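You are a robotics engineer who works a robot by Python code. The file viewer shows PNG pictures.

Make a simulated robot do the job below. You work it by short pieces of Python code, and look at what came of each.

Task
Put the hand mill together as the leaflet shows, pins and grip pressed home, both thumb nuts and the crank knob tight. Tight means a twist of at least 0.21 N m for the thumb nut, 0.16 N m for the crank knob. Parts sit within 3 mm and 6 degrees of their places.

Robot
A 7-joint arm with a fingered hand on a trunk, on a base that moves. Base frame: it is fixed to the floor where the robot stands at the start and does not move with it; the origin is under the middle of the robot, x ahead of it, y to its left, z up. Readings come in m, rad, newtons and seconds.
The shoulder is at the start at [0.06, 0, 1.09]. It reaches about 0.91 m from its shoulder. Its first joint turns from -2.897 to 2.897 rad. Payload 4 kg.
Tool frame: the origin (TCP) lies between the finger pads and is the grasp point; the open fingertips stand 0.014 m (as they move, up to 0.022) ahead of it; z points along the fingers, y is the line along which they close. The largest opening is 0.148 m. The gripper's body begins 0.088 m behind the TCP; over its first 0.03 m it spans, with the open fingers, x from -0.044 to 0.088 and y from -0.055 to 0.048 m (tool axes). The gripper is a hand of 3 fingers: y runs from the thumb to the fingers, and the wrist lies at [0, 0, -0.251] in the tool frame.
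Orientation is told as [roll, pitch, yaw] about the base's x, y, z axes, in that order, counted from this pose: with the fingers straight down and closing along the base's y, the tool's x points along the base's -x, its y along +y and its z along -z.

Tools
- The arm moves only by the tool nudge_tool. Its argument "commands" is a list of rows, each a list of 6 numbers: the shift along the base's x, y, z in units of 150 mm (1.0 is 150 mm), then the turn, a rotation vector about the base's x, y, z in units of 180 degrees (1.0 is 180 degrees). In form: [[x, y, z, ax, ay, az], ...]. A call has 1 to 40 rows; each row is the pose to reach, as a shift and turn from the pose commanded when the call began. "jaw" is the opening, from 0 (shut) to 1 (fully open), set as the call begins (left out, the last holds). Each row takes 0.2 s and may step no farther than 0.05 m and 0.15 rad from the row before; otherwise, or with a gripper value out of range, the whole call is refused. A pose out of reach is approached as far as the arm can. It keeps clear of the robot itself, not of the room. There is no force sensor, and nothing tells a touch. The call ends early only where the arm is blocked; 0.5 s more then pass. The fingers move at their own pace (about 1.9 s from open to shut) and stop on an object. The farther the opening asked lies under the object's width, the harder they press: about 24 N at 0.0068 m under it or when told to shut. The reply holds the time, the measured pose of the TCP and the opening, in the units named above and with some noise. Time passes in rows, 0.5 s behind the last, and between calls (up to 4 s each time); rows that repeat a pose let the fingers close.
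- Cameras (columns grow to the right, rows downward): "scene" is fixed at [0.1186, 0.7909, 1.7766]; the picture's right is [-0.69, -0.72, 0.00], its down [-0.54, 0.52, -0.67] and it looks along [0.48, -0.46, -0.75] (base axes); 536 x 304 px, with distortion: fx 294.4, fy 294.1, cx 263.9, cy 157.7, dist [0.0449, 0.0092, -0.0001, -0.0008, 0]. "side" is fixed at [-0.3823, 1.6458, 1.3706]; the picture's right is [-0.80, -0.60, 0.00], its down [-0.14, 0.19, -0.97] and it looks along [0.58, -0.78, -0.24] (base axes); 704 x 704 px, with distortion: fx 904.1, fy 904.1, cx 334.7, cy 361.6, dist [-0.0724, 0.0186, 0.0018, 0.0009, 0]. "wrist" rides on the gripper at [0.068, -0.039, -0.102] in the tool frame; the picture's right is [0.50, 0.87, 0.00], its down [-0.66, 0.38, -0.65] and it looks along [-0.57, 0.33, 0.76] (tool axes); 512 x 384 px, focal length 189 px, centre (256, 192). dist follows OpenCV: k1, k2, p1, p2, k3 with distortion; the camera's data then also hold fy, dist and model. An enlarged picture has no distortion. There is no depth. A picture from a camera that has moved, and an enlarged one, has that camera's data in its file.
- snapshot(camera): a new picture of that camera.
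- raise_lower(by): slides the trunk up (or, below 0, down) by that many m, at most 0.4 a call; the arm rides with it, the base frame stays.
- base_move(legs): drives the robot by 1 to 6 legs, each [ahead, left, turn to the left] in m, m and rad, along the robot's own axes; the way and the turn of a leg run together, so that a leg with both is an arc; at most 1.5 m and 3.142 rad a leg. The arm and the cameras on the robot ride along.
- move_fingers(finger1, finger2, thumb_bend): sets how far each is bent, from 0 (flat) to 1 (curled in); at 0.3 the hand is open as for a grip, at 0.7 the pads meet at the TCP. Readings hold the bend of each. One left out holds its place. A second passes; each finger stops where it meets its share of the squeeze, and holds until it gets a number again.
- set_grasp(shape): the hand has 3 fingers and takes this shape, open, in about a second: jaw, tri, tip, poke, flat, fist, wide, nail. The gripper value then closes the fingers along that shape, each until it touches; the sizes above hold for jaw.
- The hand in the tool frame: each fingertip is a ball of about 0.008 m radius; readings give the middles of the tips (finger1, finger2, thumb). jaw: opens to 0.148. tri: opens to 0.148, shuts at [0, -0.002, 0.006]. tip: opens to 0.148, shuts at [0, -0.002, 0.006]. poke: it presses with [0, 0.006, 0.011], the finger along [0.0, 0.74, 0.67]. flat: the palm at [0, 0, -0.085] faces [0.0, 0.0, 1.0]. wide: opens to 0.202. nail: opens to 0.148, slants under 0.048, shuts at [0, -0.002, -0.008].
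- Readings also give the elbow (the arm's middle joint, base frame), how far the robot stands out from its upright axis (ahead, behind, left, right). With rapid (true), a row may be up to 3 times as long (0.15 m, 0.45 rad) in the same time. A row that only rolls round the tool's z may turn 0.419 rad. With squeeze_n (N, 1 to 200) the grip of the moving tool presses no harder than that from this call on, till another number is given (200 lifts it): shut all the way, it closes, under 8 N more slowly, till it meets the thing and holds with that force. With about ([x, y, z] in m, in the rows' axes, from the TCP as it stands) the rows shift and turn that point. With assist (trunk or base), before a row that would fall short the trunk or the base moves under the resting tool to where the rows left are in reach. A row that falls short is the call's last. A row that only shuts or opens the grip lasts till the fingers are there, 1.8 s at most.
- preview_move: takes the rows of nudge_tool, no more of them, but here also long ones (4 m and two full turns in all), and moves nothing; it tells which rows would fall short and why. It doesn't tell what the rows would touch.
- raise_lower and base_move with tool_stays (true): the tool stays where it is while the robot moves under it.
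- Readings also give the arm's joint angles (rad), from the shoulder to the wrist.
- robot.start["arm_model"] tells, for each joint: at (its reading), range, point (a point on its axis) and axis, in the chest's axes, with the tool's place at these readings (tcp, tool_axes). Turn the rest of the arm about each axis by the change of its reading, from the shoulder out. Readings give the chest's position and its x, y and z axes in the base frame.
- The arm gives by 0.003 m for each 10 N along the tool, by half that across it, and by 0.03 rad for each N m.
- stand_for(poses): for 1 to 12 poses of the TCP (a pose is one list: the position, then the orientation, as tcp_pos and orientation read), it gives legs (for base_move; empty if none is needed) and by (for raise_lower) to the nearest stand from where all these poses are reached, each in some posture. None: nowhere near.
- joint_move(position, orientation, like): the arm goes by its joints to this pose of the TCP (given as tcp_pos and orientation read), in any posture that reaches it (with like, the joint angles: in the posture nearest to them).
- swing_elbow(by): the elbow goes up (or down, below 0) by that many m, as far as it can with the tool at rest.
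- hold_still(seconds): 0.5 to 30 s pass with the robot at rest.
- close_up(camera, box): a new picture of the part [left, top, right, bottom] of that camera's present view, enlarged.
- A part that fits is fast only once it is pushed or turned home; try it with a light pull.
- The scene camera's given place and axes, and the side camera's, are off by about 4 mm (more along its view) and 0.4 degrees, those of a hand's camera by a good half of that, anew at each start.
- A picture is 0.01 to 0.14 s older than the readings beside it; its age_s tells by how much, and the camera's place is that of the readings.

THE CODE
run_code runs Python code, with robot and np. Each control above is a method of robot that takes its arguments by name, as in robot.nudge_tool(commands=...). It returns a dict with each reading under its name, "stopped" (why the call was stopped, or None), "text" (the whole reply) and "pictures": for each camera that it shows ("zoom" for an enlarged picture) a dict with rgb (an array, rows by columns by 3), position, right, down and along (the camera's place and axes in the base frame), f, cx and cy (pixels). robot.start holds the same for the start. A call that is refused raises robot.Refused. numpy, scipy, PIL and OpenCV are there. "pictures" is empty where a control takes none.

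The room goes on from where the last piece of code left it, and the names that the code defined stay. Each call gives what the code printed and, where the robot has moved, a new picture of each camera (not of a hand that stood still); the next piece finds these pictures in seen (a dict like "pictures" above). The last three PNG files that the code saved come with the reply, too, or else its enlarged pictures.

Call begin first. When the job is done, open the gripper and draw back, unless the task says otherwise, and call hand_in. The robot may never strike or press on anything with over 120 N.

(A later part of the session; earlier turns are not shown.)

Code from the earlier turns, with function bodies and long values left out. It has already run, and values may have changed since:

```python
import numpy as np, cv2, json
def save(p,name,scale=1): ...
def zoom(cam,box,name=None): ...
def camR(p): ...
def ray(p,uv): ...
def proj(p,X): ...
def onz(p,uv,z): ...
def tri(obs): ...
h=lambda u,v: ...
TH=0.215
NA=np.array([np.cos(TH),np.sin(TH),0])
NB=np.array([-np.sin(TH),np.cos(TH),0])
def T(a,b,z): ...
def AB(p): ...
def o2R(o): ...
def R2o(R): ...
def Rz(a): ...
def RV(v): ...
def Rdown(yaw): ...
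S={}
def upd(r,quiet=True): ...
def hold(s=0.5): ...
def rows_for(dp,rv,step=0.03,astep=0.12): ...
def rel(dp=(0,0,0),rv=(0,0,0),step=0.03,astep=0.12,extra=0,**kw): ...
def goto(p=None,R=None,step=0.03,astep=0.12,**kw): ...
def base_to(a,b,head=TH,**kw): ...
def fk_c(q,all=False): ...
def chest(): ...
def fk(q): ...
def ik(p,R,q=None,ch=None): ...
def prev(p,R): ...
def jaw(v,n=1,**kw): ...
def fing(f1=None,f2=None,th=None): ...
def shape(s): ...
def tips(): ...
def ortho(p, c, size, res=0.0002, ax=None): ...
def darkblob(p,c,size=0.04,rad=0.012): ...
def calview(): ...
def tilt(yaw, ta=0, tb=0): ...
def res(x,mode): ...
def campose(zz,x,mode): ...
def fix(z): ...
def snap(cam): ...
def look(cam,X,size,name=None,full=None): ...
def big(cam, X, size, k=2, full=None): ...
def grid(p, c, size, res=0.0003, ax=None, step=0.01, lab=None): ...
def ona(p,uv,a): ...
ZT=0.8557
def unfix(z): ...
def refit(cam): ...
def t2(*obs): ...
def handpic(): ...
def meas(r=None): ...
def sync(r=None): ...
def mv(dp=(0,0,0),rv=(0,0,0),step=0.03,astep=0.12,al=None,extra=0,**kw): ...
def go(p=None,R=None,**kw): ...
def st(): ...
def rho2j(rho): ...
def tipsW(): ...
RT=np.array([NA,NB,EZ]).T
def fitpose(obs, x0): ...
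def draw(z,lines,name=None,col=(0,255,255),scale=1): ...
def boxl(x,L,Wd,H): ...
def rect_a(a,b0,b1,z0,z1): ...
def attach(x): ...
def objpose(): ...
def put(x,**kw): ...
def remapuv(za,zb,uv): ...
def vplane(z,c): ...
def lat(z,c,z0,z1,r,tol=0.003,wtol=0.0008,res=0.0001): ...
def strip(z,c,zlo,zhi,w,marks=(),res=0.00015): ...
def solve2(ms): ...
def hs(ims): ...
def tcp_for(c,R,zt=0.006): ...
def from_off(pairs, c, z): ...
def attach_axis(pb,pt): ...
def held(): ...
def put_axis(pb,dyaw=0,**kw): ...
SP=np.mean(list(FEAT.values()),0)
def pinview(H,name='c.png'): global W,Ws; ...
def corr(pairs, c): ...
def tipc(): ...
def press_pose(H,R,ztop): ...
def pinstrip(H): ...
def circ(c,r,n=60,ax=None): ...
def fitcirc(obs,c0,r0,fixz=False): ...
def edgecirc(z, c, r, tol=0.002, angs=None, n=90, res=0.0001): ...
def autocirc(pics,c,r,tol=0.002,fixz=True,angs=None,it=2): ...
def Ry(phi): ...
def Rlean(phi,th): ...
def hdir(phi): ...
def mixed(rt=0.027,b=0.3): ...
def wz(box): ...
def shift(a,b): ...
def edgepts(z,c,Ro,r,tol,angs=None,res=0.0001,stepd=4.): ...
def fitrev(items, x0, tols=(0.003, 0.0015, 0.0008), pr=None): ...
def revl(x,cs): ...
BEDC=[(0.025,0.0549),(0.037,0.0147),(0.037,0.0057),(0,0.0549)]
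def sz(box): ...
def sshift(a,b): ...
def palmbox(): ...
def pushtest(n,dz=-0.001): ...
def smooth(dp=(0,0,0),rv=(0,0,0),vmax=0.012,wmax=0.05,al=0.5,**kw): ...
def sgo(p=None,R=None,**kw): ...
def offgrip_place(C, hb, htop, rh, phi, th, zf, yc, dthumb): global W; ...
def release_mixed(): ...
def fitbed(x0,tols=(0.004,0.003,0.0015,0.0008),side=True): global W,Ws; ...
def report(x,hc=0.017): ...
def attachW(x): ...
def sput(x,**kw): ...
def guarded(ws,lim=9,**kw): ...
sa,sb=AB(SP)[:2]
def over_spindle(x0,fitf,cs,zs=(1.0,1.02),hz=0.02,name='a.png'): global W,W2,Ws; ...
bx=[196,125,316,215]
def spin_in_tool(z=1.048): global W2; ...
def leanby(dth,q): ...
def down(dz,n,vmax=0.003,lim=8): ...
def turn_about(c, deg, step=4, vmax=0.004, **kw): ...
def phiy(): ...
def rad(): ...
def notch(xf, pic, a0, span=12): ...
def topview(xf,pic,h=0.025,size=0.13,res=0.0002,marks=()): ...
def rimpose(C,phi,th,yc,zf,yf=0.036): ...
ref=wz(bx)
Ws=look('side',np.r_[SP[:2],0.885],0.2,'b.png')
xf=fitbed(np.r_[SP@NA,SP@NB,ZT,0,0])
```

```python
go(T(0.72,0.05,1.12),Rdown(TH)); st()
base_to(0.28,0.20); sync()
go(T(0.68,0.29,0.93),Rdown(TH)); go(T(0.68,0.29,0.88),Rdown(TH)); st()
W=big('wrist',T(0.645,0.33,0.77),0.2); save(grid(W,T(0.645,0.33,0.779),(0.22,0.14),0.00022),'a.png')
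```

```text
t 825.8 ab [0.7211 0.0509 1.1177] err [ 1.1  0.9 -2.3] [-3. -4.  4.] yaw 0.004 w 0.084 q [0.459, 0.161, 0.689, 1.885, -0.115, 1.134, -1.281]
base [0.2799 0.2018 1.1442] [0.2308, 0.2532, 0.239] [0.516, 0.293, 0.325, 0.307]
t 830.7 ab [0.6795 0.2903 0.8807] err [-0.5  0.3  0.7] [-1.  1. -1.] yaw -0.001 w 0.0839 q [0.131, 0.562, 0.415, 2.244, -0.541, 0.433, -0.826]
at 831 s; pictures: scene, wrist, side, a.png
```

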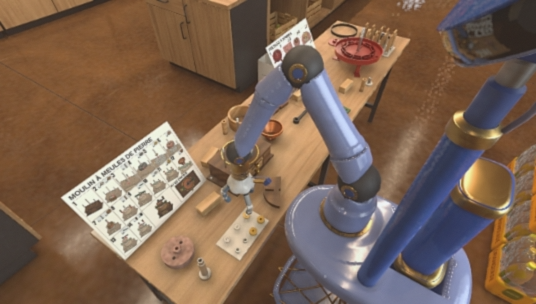

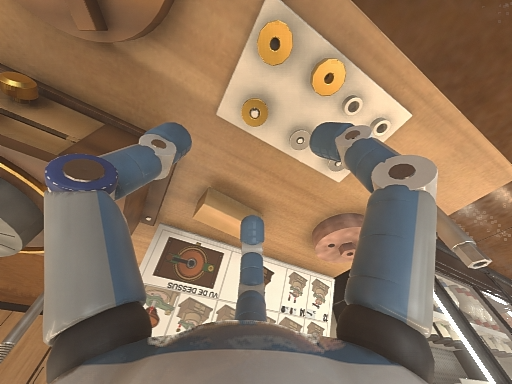

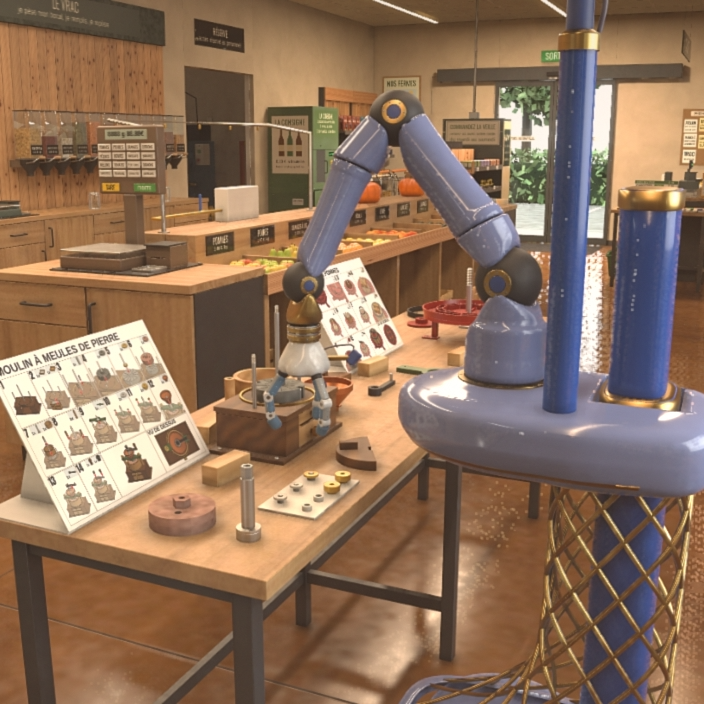

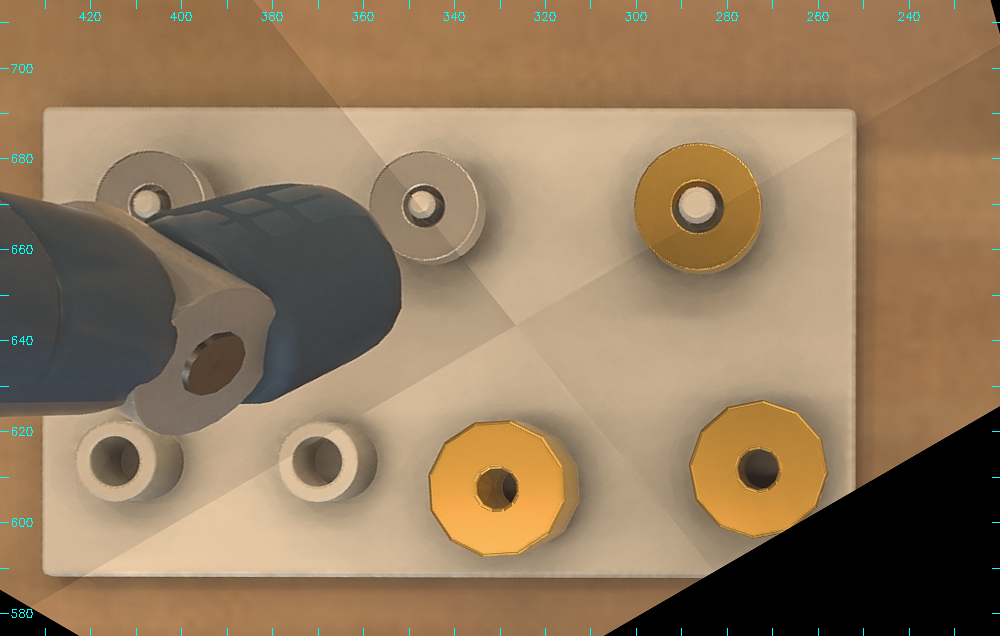

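```python
c0=T(0.6693,0.2865,0.779)
W1=look('wrist',c0,0.05)
shape('jaw'); jaw(rho2j(0.030))
go(T(0.6693,0.2865,0.825),Rdown(TH)); st()
W2=look('wrist',c0,0.05); Ws=look('side',c0,0.07)
c,r,q=autocirc([W1,W2],c0,0.014,tol=0.002,fixz=False); print(AB(c),r,q)
c2,r2,q2=autocirc([W1,W2],c,0.0058,tol=0.001,fixz=False); print(AB(c2),r2,q2)
save(hs([draw(W2,[circ(c,r),circ(c2,r2),circ(c-[0,0,0.004],r)]),draw(Ws,[circ(c,r),circ(c-[0,0,0.004],r)])]),'a.png')
```

```text
t 834.9 ab [0.6679 0.2853 0.8249] err [-1.4 -1.2 -0.1] [-1.  0. -1.] yaw -0.001 w 0.0435 q [-0.009, 0.689, 0.244, 2.265, -0.66, 0.255, -0.709]
[0.6703 0.2867 0.7764] 0.014350877166940444 0.5469613259668509
[0.6703 0.2869 0.7763] 0.005801733109287365 0.9281767955801105
at 835 s; pictures: scene, wrist, side, a.png
```

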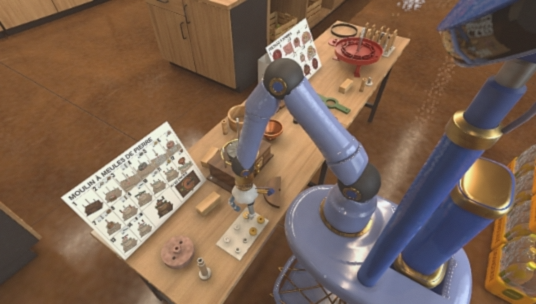

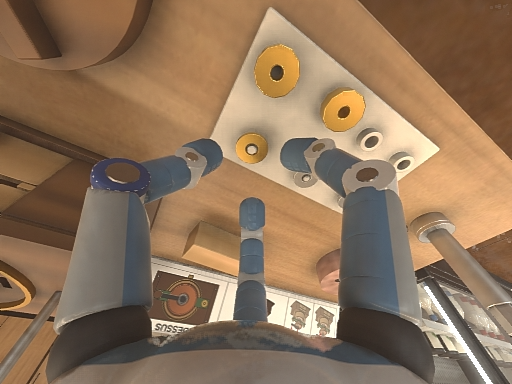

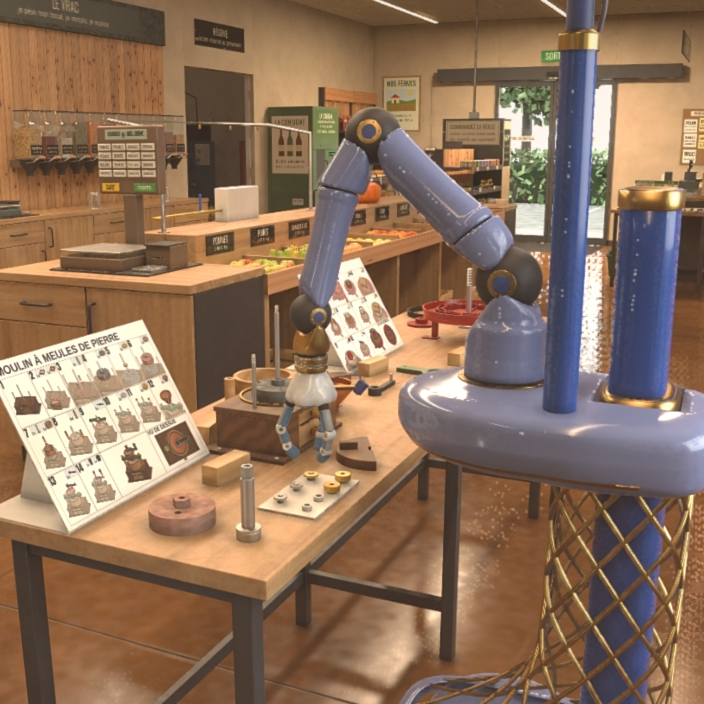

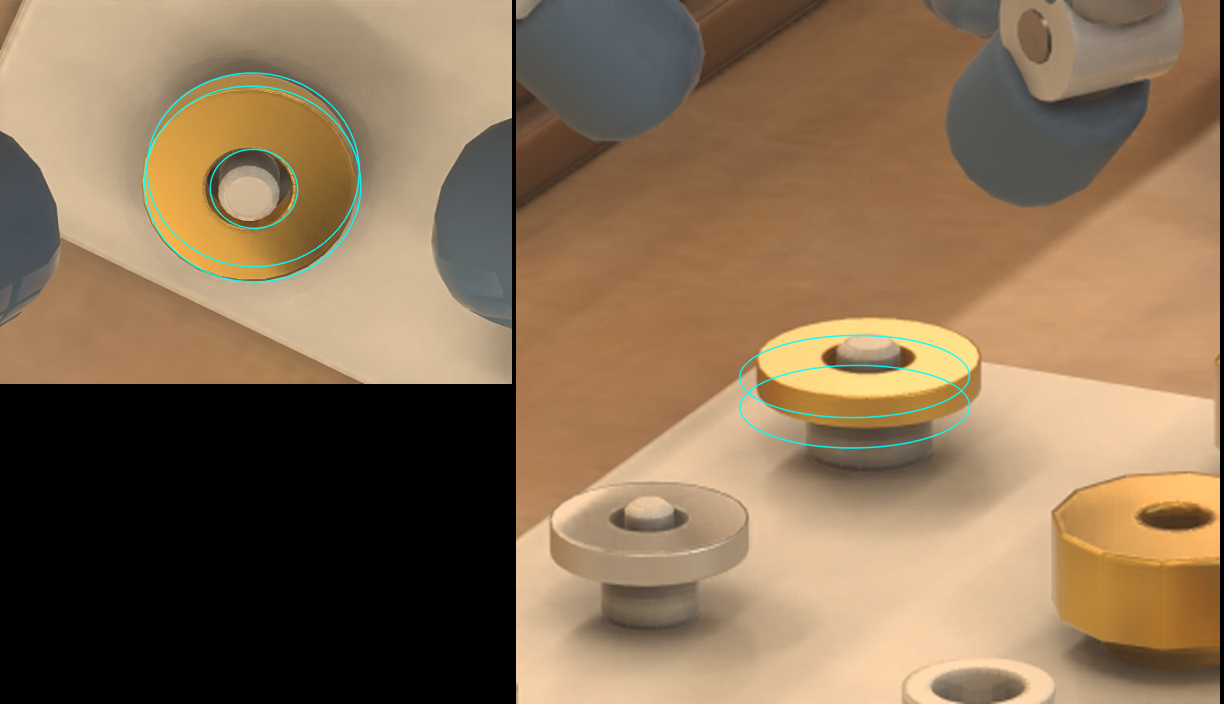

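```python
def centre_on(c,r,ztcp=None,tol=0.002,size=0.05,R=None,n=1,angs=None):
    # bring the tool's axis over a circle of radius r (top at c[2])
    global W
    for k in range(n):
        W=look('wrist',c,size); c_,r_,q_=autocirc([W],c,r,tol=tol,angs=angs)
        u=W['mR'][:,2]; p=W['mp']+u*(c[2]-W['mp'][2])/u[2]; d=c_-p; d[2]=0
        print('circle',AB(c_),round(r_,4),round(q_,2),'off',(AB(d)*1000).round(1))
        c=c_; mv(d+[0,0,0 if ztcp is None else ztcp-W['mp'][2]],step=0.006,al=0)
    return c
c=centre_on(T(0.670,0.2867,0.777),0.014,0.80)
c=centre_on(c,0.014,0.7825); st(); print(tipsW()[:,2])
Ws=look('side',c,0.08); W=look('wrist',c,0.07)
save(hs([draw(W,[circ(c,0.014)]),draw(Ws,[circ(c,0.014)]+[circ(t,0.008,ax=(Ws['right'],Ws['down'])) for t in tipsW()])]),'a.png')
```

```text
circle [0.6704 0.2863 0.777 ] 0.0141 0.95 off [2.4 1.  0. ]
circle [0.6713 0.2866 0.777 ] 0.0142 0.86 off [-0.8  1.3  0. ]
t 837.5 ab [0.6712 0.2865 0.7807] err [ 1.2 -1.6 -0.5] [-1. -0. -1.] yaw -0.001 w 0.0435 q [-0.115, 0.819, 0.129, 2.213, -0.698, 0.148, -0.654]
[0.7748 0.7747 0.7751]
at 837 s; pictures: scene, wrist, side, a.png
```

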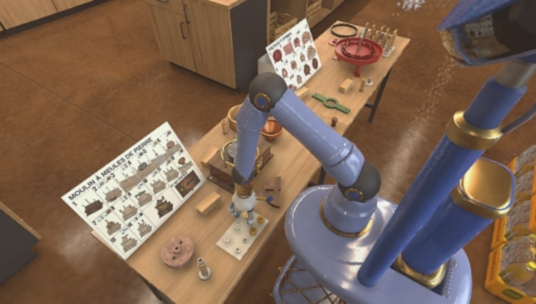

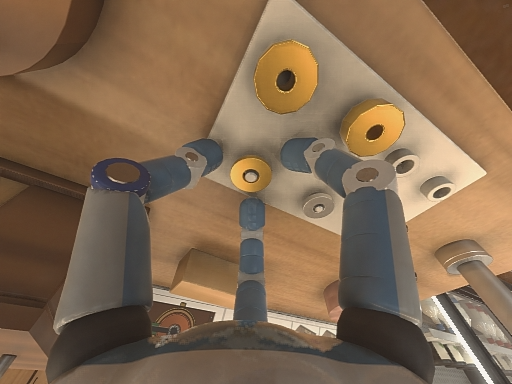

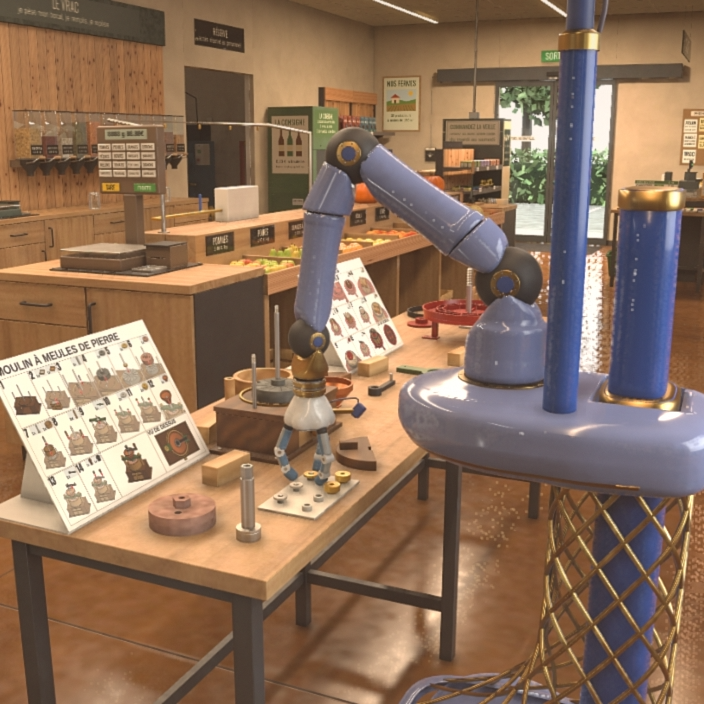

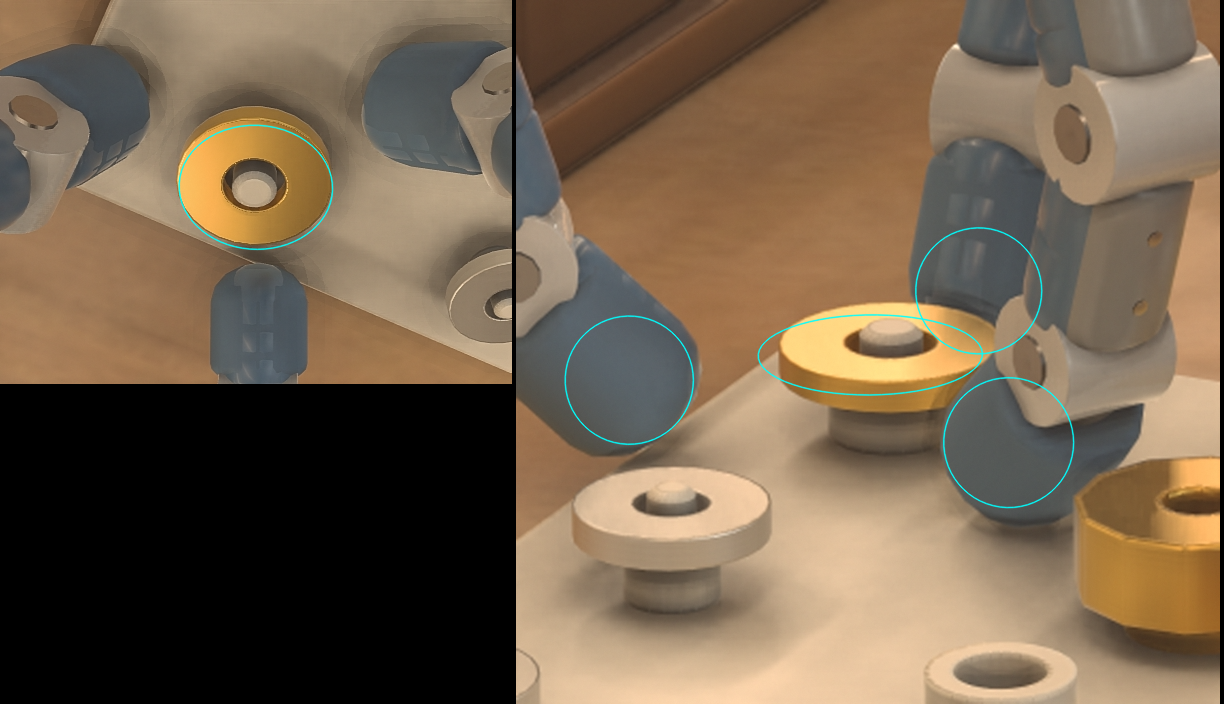

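```python
mv(-0.001*NA+[0,0,0.001],al=0)
jaw(0,squeeze_n=8); hold(); print(tips().ravel(),S['grip_width'])
smooth((0,0,0.012),vmax=0.003); smooth((0,0,0.05),vmax=0.01); print(tips().ravel(),S['grip_width'])
WASH=[(0.004,0.014),(0.004,0.0057),(0,0.014)]
def fitwash(x0,cs=WASH,tols=(0.002,0.001,0.0006),side=True):
    global W,Ws
    c=RT@np.array(x0[:3])+[0,0,0.002]; W=look('wrist',c,0.042); it=[(W,cs[0][0],cs[0][1],None),(W,cs[1][0],cs[1][1],None)]
    if side: Ws=look('side',c,0.07); it+=[(Ws,cs[0][0],cs[0][1],None),(Ws,cs[1][0],cs[1][1],None)]
    return fitrev(it,x0,tols=tols,pr=[0.02,0.02,0.003,0.1,0.1])
x=fitwash(np.r_[AB(S['mp'])-[0,0,0.008],0,0],side=False); Ws=look('side',RT@x[:3],0.07)
print('in tool',W['mR'].T@(RT@x[:3]-W['mp']))
save(hs([draw(W,revl(x,WASH)),draw(Ws,revl(x,WASH))]),'a.png')
```

```text
[ 0.0172  0.0107  0.0063 -0.0152  0.0085  0.006  -0.0005 -0.0199  0.0064] 0.023
[ 0.0182  0.0103  0.0053 -0.015   0.009   0.005  -0.0005 -0.0199  0.0064] 0.0235
fit [0.6686 0.2879 0.8379] tilt deg [1.89 0.03] inl [(90, 0.83), (90, 0.84)]
in tool [0.0021 0.0004 0.0071]
at 844 s; pictures: scene, wrist, side, a.png
```

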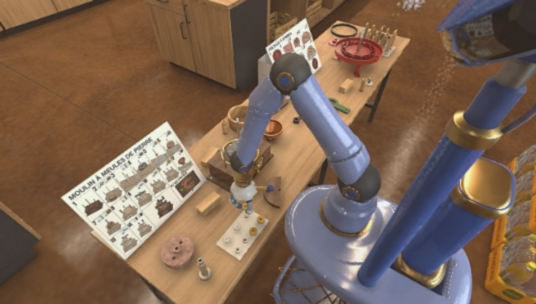

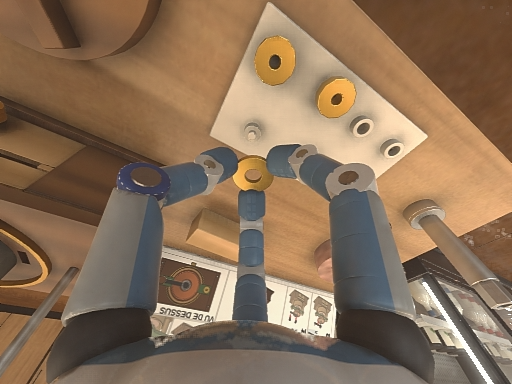

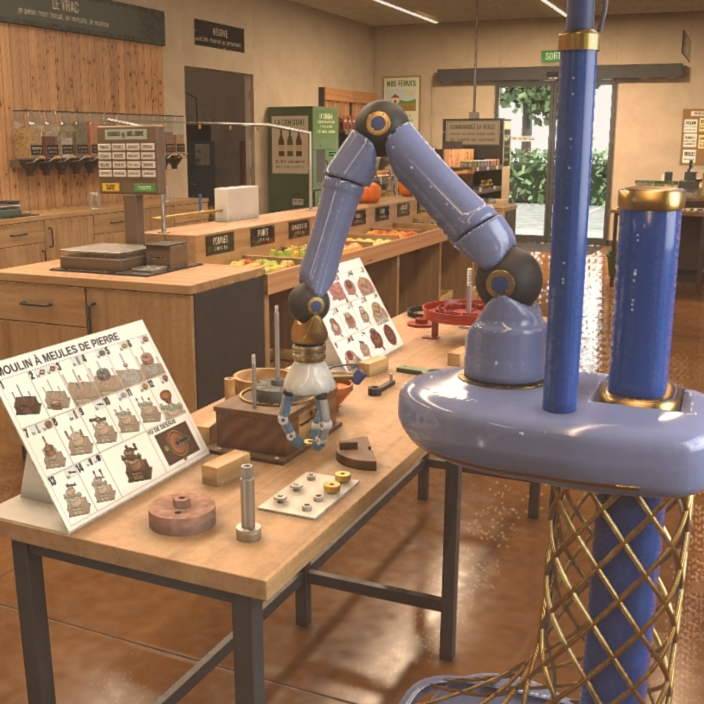

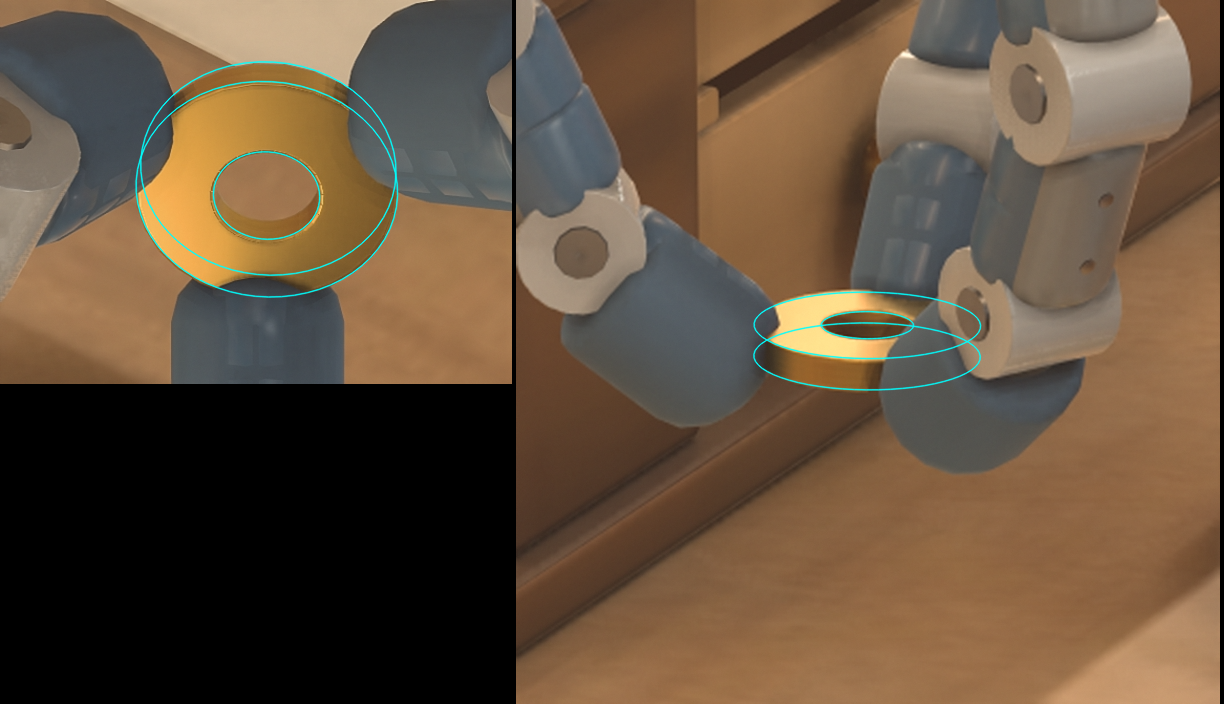

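```python
attachW(np.r_[x[:3],0,0,0])
mv((0,0,0.24),step=0.03); put([sa,sb,1.075,0,0,0],step=0.03); sput([sa,sb,1.056,0,0,0]); st()
def ring_over(rod,ztop,x0,cs,rr,zs_side,zs_wr,rs=None,name='a.png',size=0.042):
    # held ring over a rod: offsets along the two lateral directions
    global W,Ws
    c=RT@np.array(x0[:3])+[0,0,cs[0][0]/2]
    W=look('wrist',c-[0,0,0.008],size*1.35); Ws=look('side',c-[0,0,0.01],0.09)
    it=[(W,h,r_,None) for h,r_ in cs[:2]]+[(Ws,h,r_,None) for h,r_ in cs[:2]]
    x=fitrev(it,x0,tols=(0.002,0.001,0.0006),pr=[0.02,0.02,0.01,0.1,0.1]); cW=RT@x[:3]
    mw=lat(W,rod,zs_wr[0],zs_wr[1],rr[0],tol=0.003,wtol=0.0005); ms=lat(Ws,rod,zs_side[0],zs_side[1],rr[1],tol=0.003,wtol=0.0005)
    P=from_off([(W,mw['off']),(Ws,ms['off'])],rod,ztop); d=P-cW; d[2]=0
    print('rod r',round(mw['r']*1e3,2),round(ms['r']*1e3,2),'rod at',AB(P),'need',(AB(d)*1e3).round(2),'gap',round((x[2]-ztop)*1e3,1))
    L=lambda m:[[m['c']+m[k]*m['e']+[0,0,dz] for dz in (m['z0']-m['c'][2],m['z1']-m['c'][2])] for k in ('xl','xr')]
    save(hs([draw(W,revl(x,cs)+L(mw),scale=1.5),draw(Ws,revl(x,cs)+L(ms))]),name)
    return x,d
x,d=ring_over(SP,1.048,objpose(),WASH,(0.005,0.005),(1.015,1.03),(1.005,1.02))
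```

```text
large error [ 3.2  0.1 -0.6] [4.6 9.2 1.8]
t 849.3 ab [0.8426 0.0901 1.0633] err [-1.  -0.3  0.2] [-0. -6.  0.] yaw -0.001 w 0.0233 q [0.597, 0.595, 0.536, 1.454, -0.318, 1.173, -1.566]
fit [0.8408 0.0908 1.056 ] tilt deg [0.87 0.97] inl [(90, 0.84), (90, 0.9), (90, 0.96), (90, 0.98)]
rod r 4.9 4.99 rod at [0.842 0.091 1.048] need [1.24 0.16 0.  ] gap 8.0
at 849 s; pictures: scene, wrist, side, a.png
```

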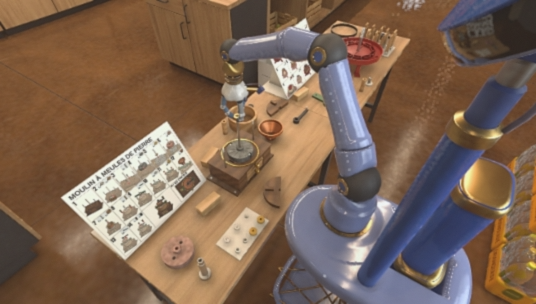

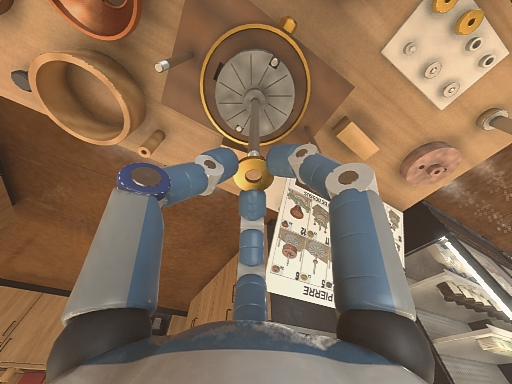

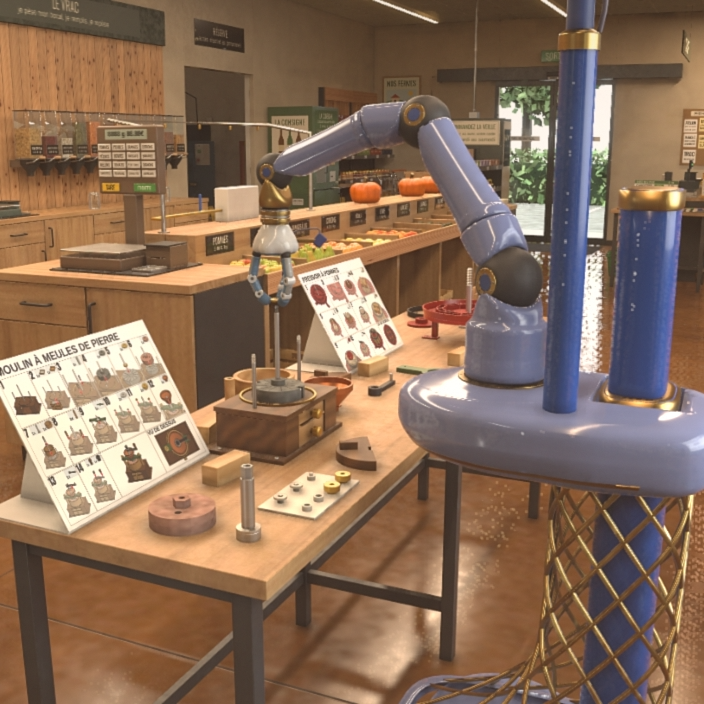

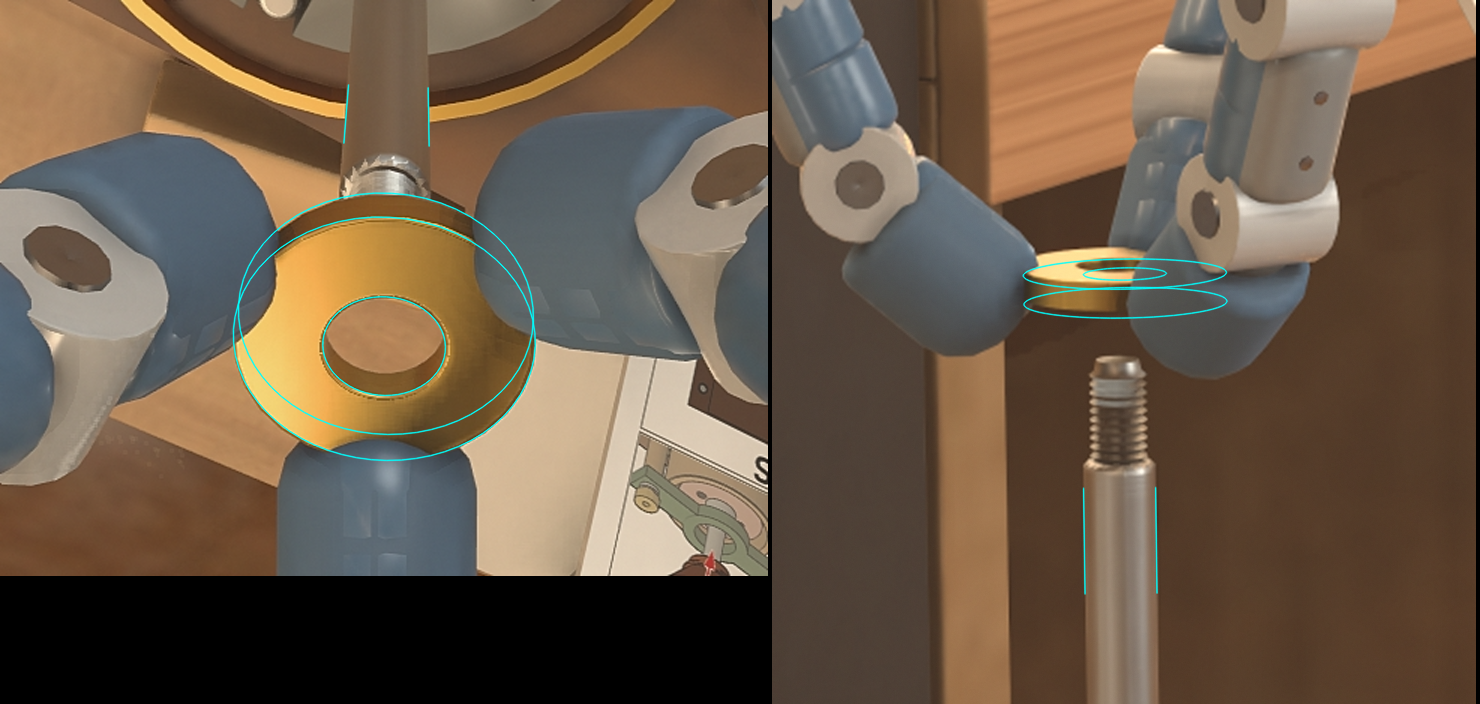

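```python
smooth(0.0004*NA+[0,0,-0.009],vmax=0.002,al=0)
def pair(c,sw=0.05,ss=0.06,name='a.png'):
    global W,Ws
    W=look('wrist',c,sw); Ws=look('side',c,ss); save(hs([draw(W,[],scale=1.5),draw(Ws,[])]),name)
pair(np.r_[SP[:2],1.048])
```

```text
at 851 s; pictures: scene, wrist, side, a.png
```

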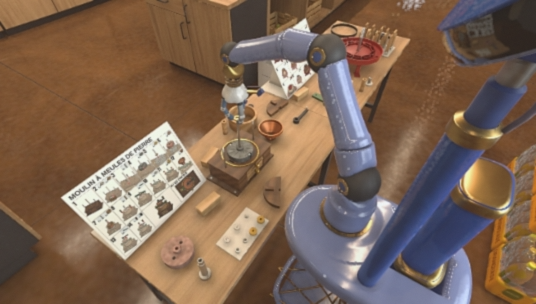

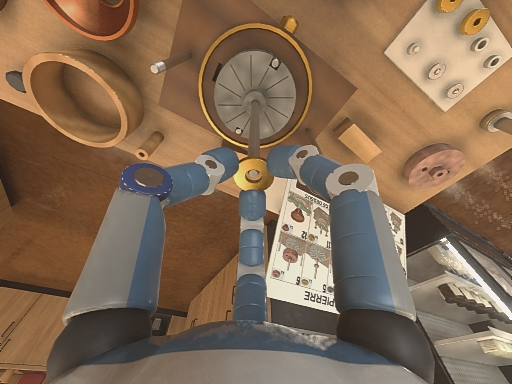

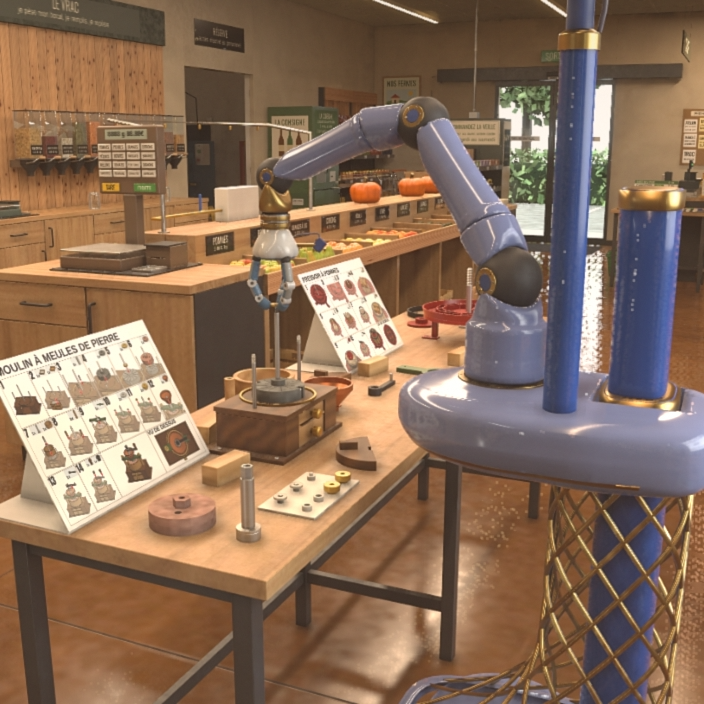

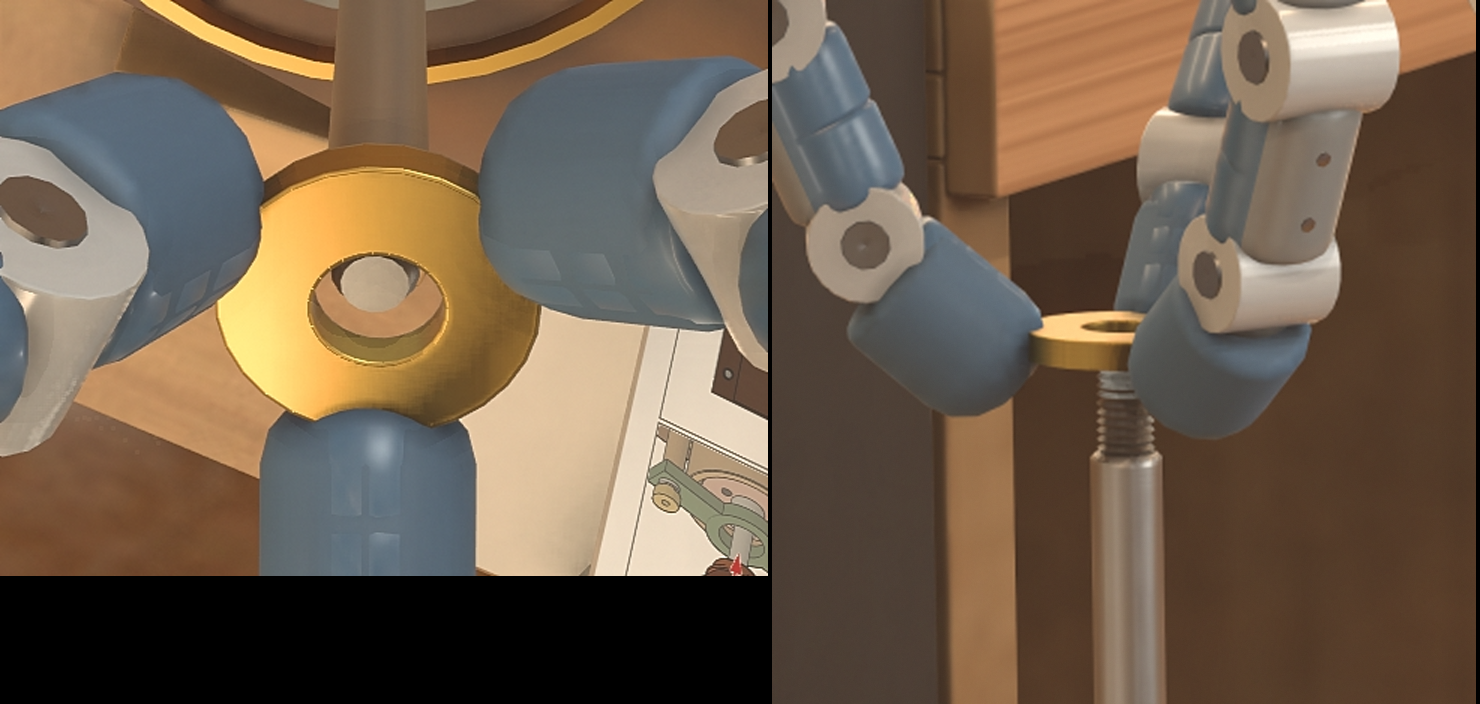

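```python
bx=[226,152,282,194]; ref=wz(bx)
for dz in (-0.01,-0.006,-0.006):
    smooth((0,0,dz),vmax=0.002,al=0); print(S['mp'][2].round(4),S['err'].round(1),tips().ravel())
pair(np.r_[SP[:2],1.028])
```

```text
1.0438 [-0.3 -0.1 -0.4] [ 0.0164  0.0102  0.0048 -0.0158  0.0096  0.0057  0.0004 -0.0178  0.0062]
1.0382 [-0.7  0.3 -0. ] [ 0.0181  0.0095  0.0045 -0.0154  0.0087  0.0048  0.0004 -0.0178  0.0062]
1.0327 [-0.8 -0.8  0.5] [ 0.0181  0.0095  0.0045 -0.0154  0.0087  0.0048  0.0004 -0.0178  0.0062]
at 855 s; pictures: scene, wrist, side, a.png
```

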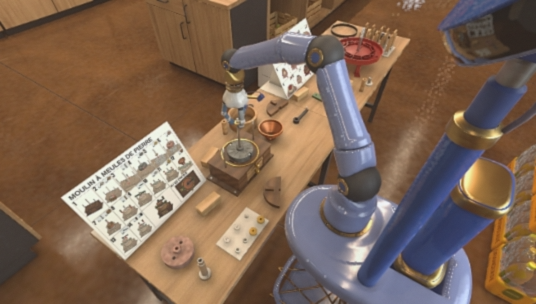

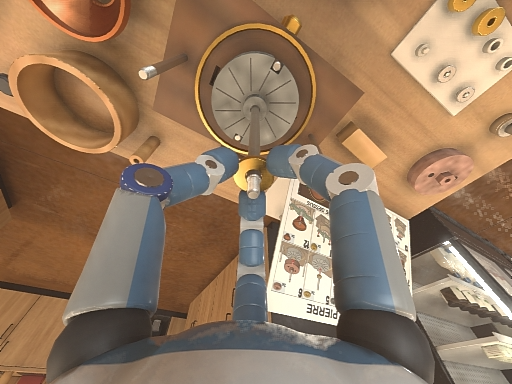

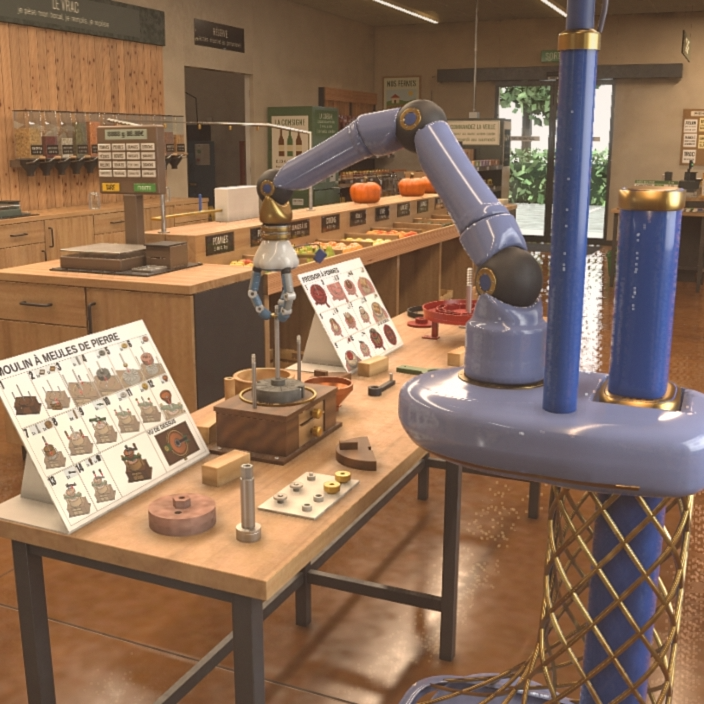

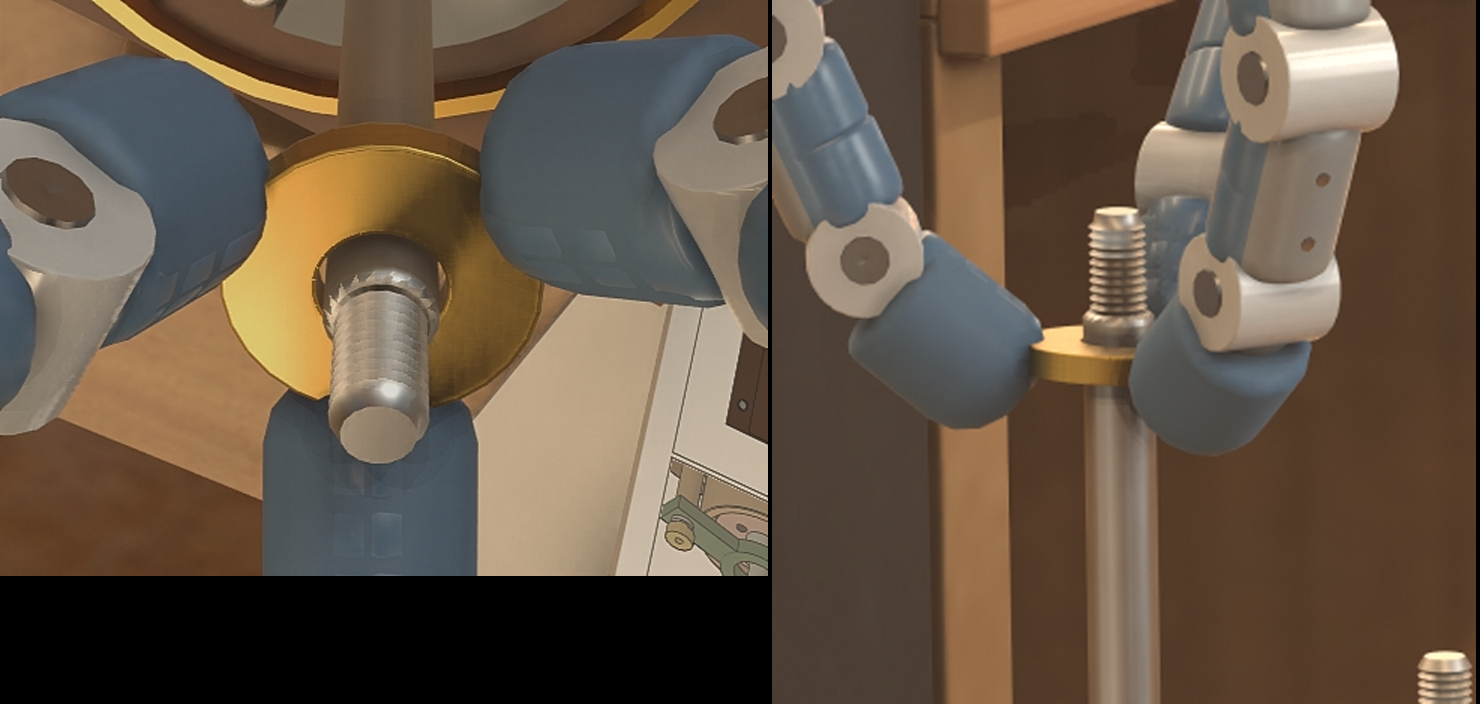

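```python
smooth((0,0,0.9685-S['mp'][2]),vmax=0.005,al=0); print(S['mp'][2].round(4),S['err'].round(1),tips().ravel())
jaw(rho2j(0.030),squeeze_n=200); hold()
pair(np.r_[SP[:2],0.90],0.1,0.12)
mv((0,0,0.125),step=0.02); st()
```

```text
0.969 [-0.  -0.5  1. ] [ 0.0168  0.0101  0.0051 -0.0148  0.0103  0.0057  0.0004 -0.0178  0.0062]
t 863.7 ab [0.8436 0.0891 1.0933] err [ 0.1 -1.2  0.3] [ 1. -3.  1.] yaw 0.001 w 0.043 q [0.59, 0.569, 0.532, 1.396, -0.293, 1.248, -1.588]
at 864 s; pictures: scene, wrist, side, a.png
```

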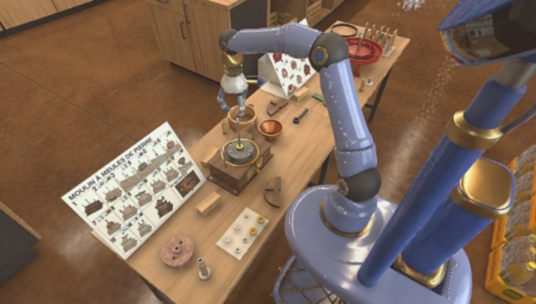

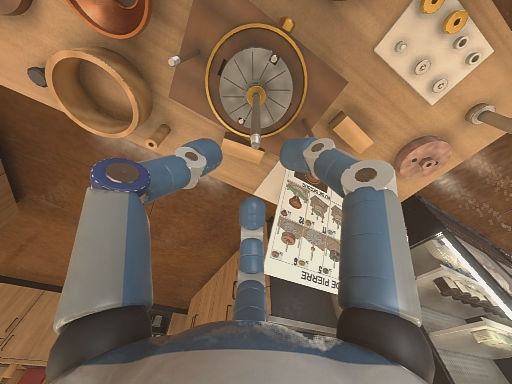

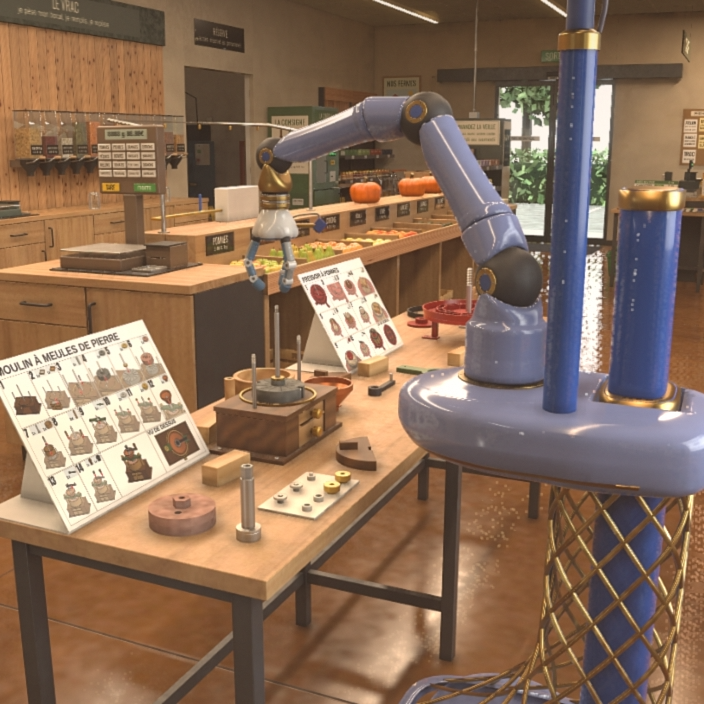

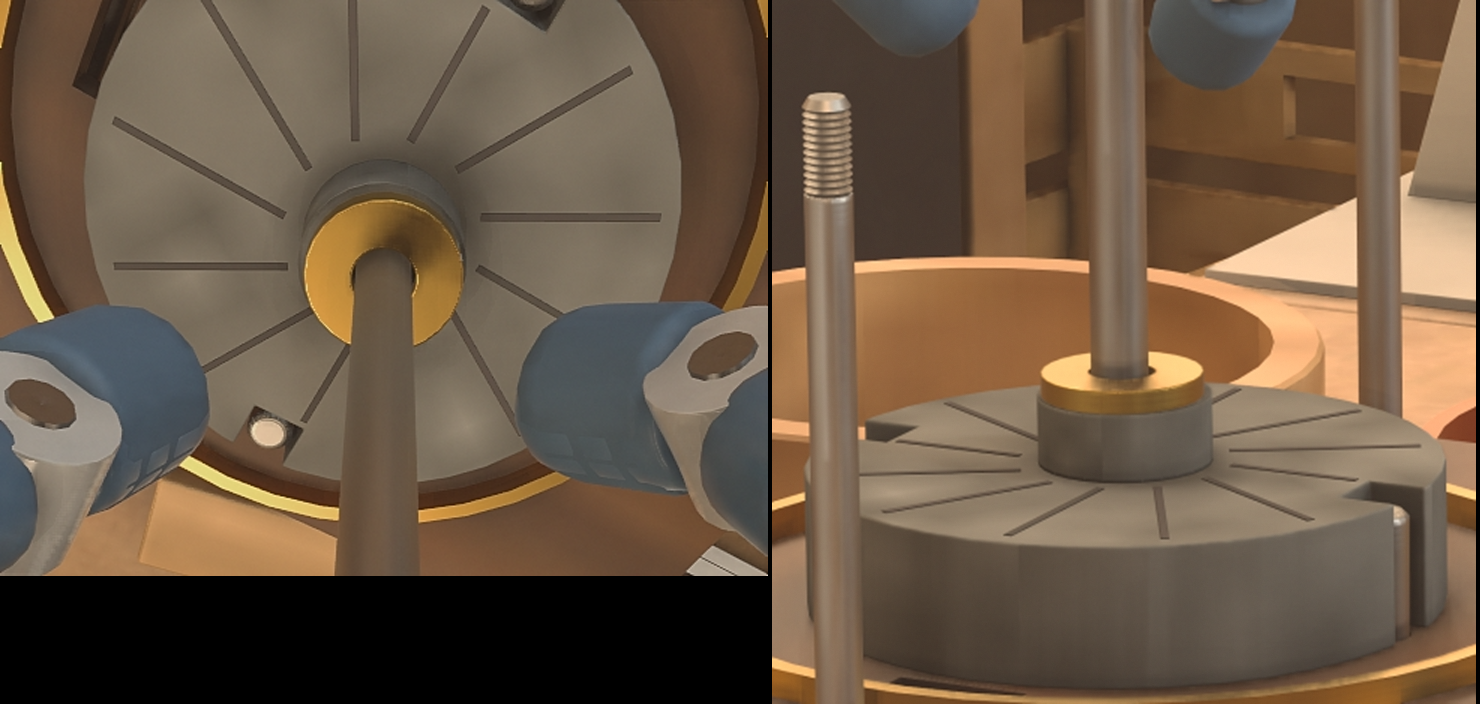

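```python
jaw(0.6)
go(T(0.74,0.35,1.08),Rdown(TH)); go(T(0.74,0.52,0.96),Rdown(TH+0.3)); st()
Wa=big('wrist',T(0.70,0.55,0.79),0.26); Wsr=look('side',T(0.75,0.56,0.785),0.16); Wss=look('side',T(0.63,0.54,0.825),0.17)
save(grid(Wa,T(0.71,0.55,0.791),(0.2,0.26),0.0003),'a.png'); save(hs([draw(Wsr,[]),draw(Wss,[])]),'b.png')
```

```text
t 868.9 ab [0.7383 0.5208 0.9588] err [-1.7  0.8 -1.2] [-0. -0. -4.] yaw 0.296 w 0.0899 q [-0.227, 0.764, 0.628, 1.583, -0.518, 0.969, -0.824]
at 869 s; pictures: scene, wrist, side, a.png, b.png
```

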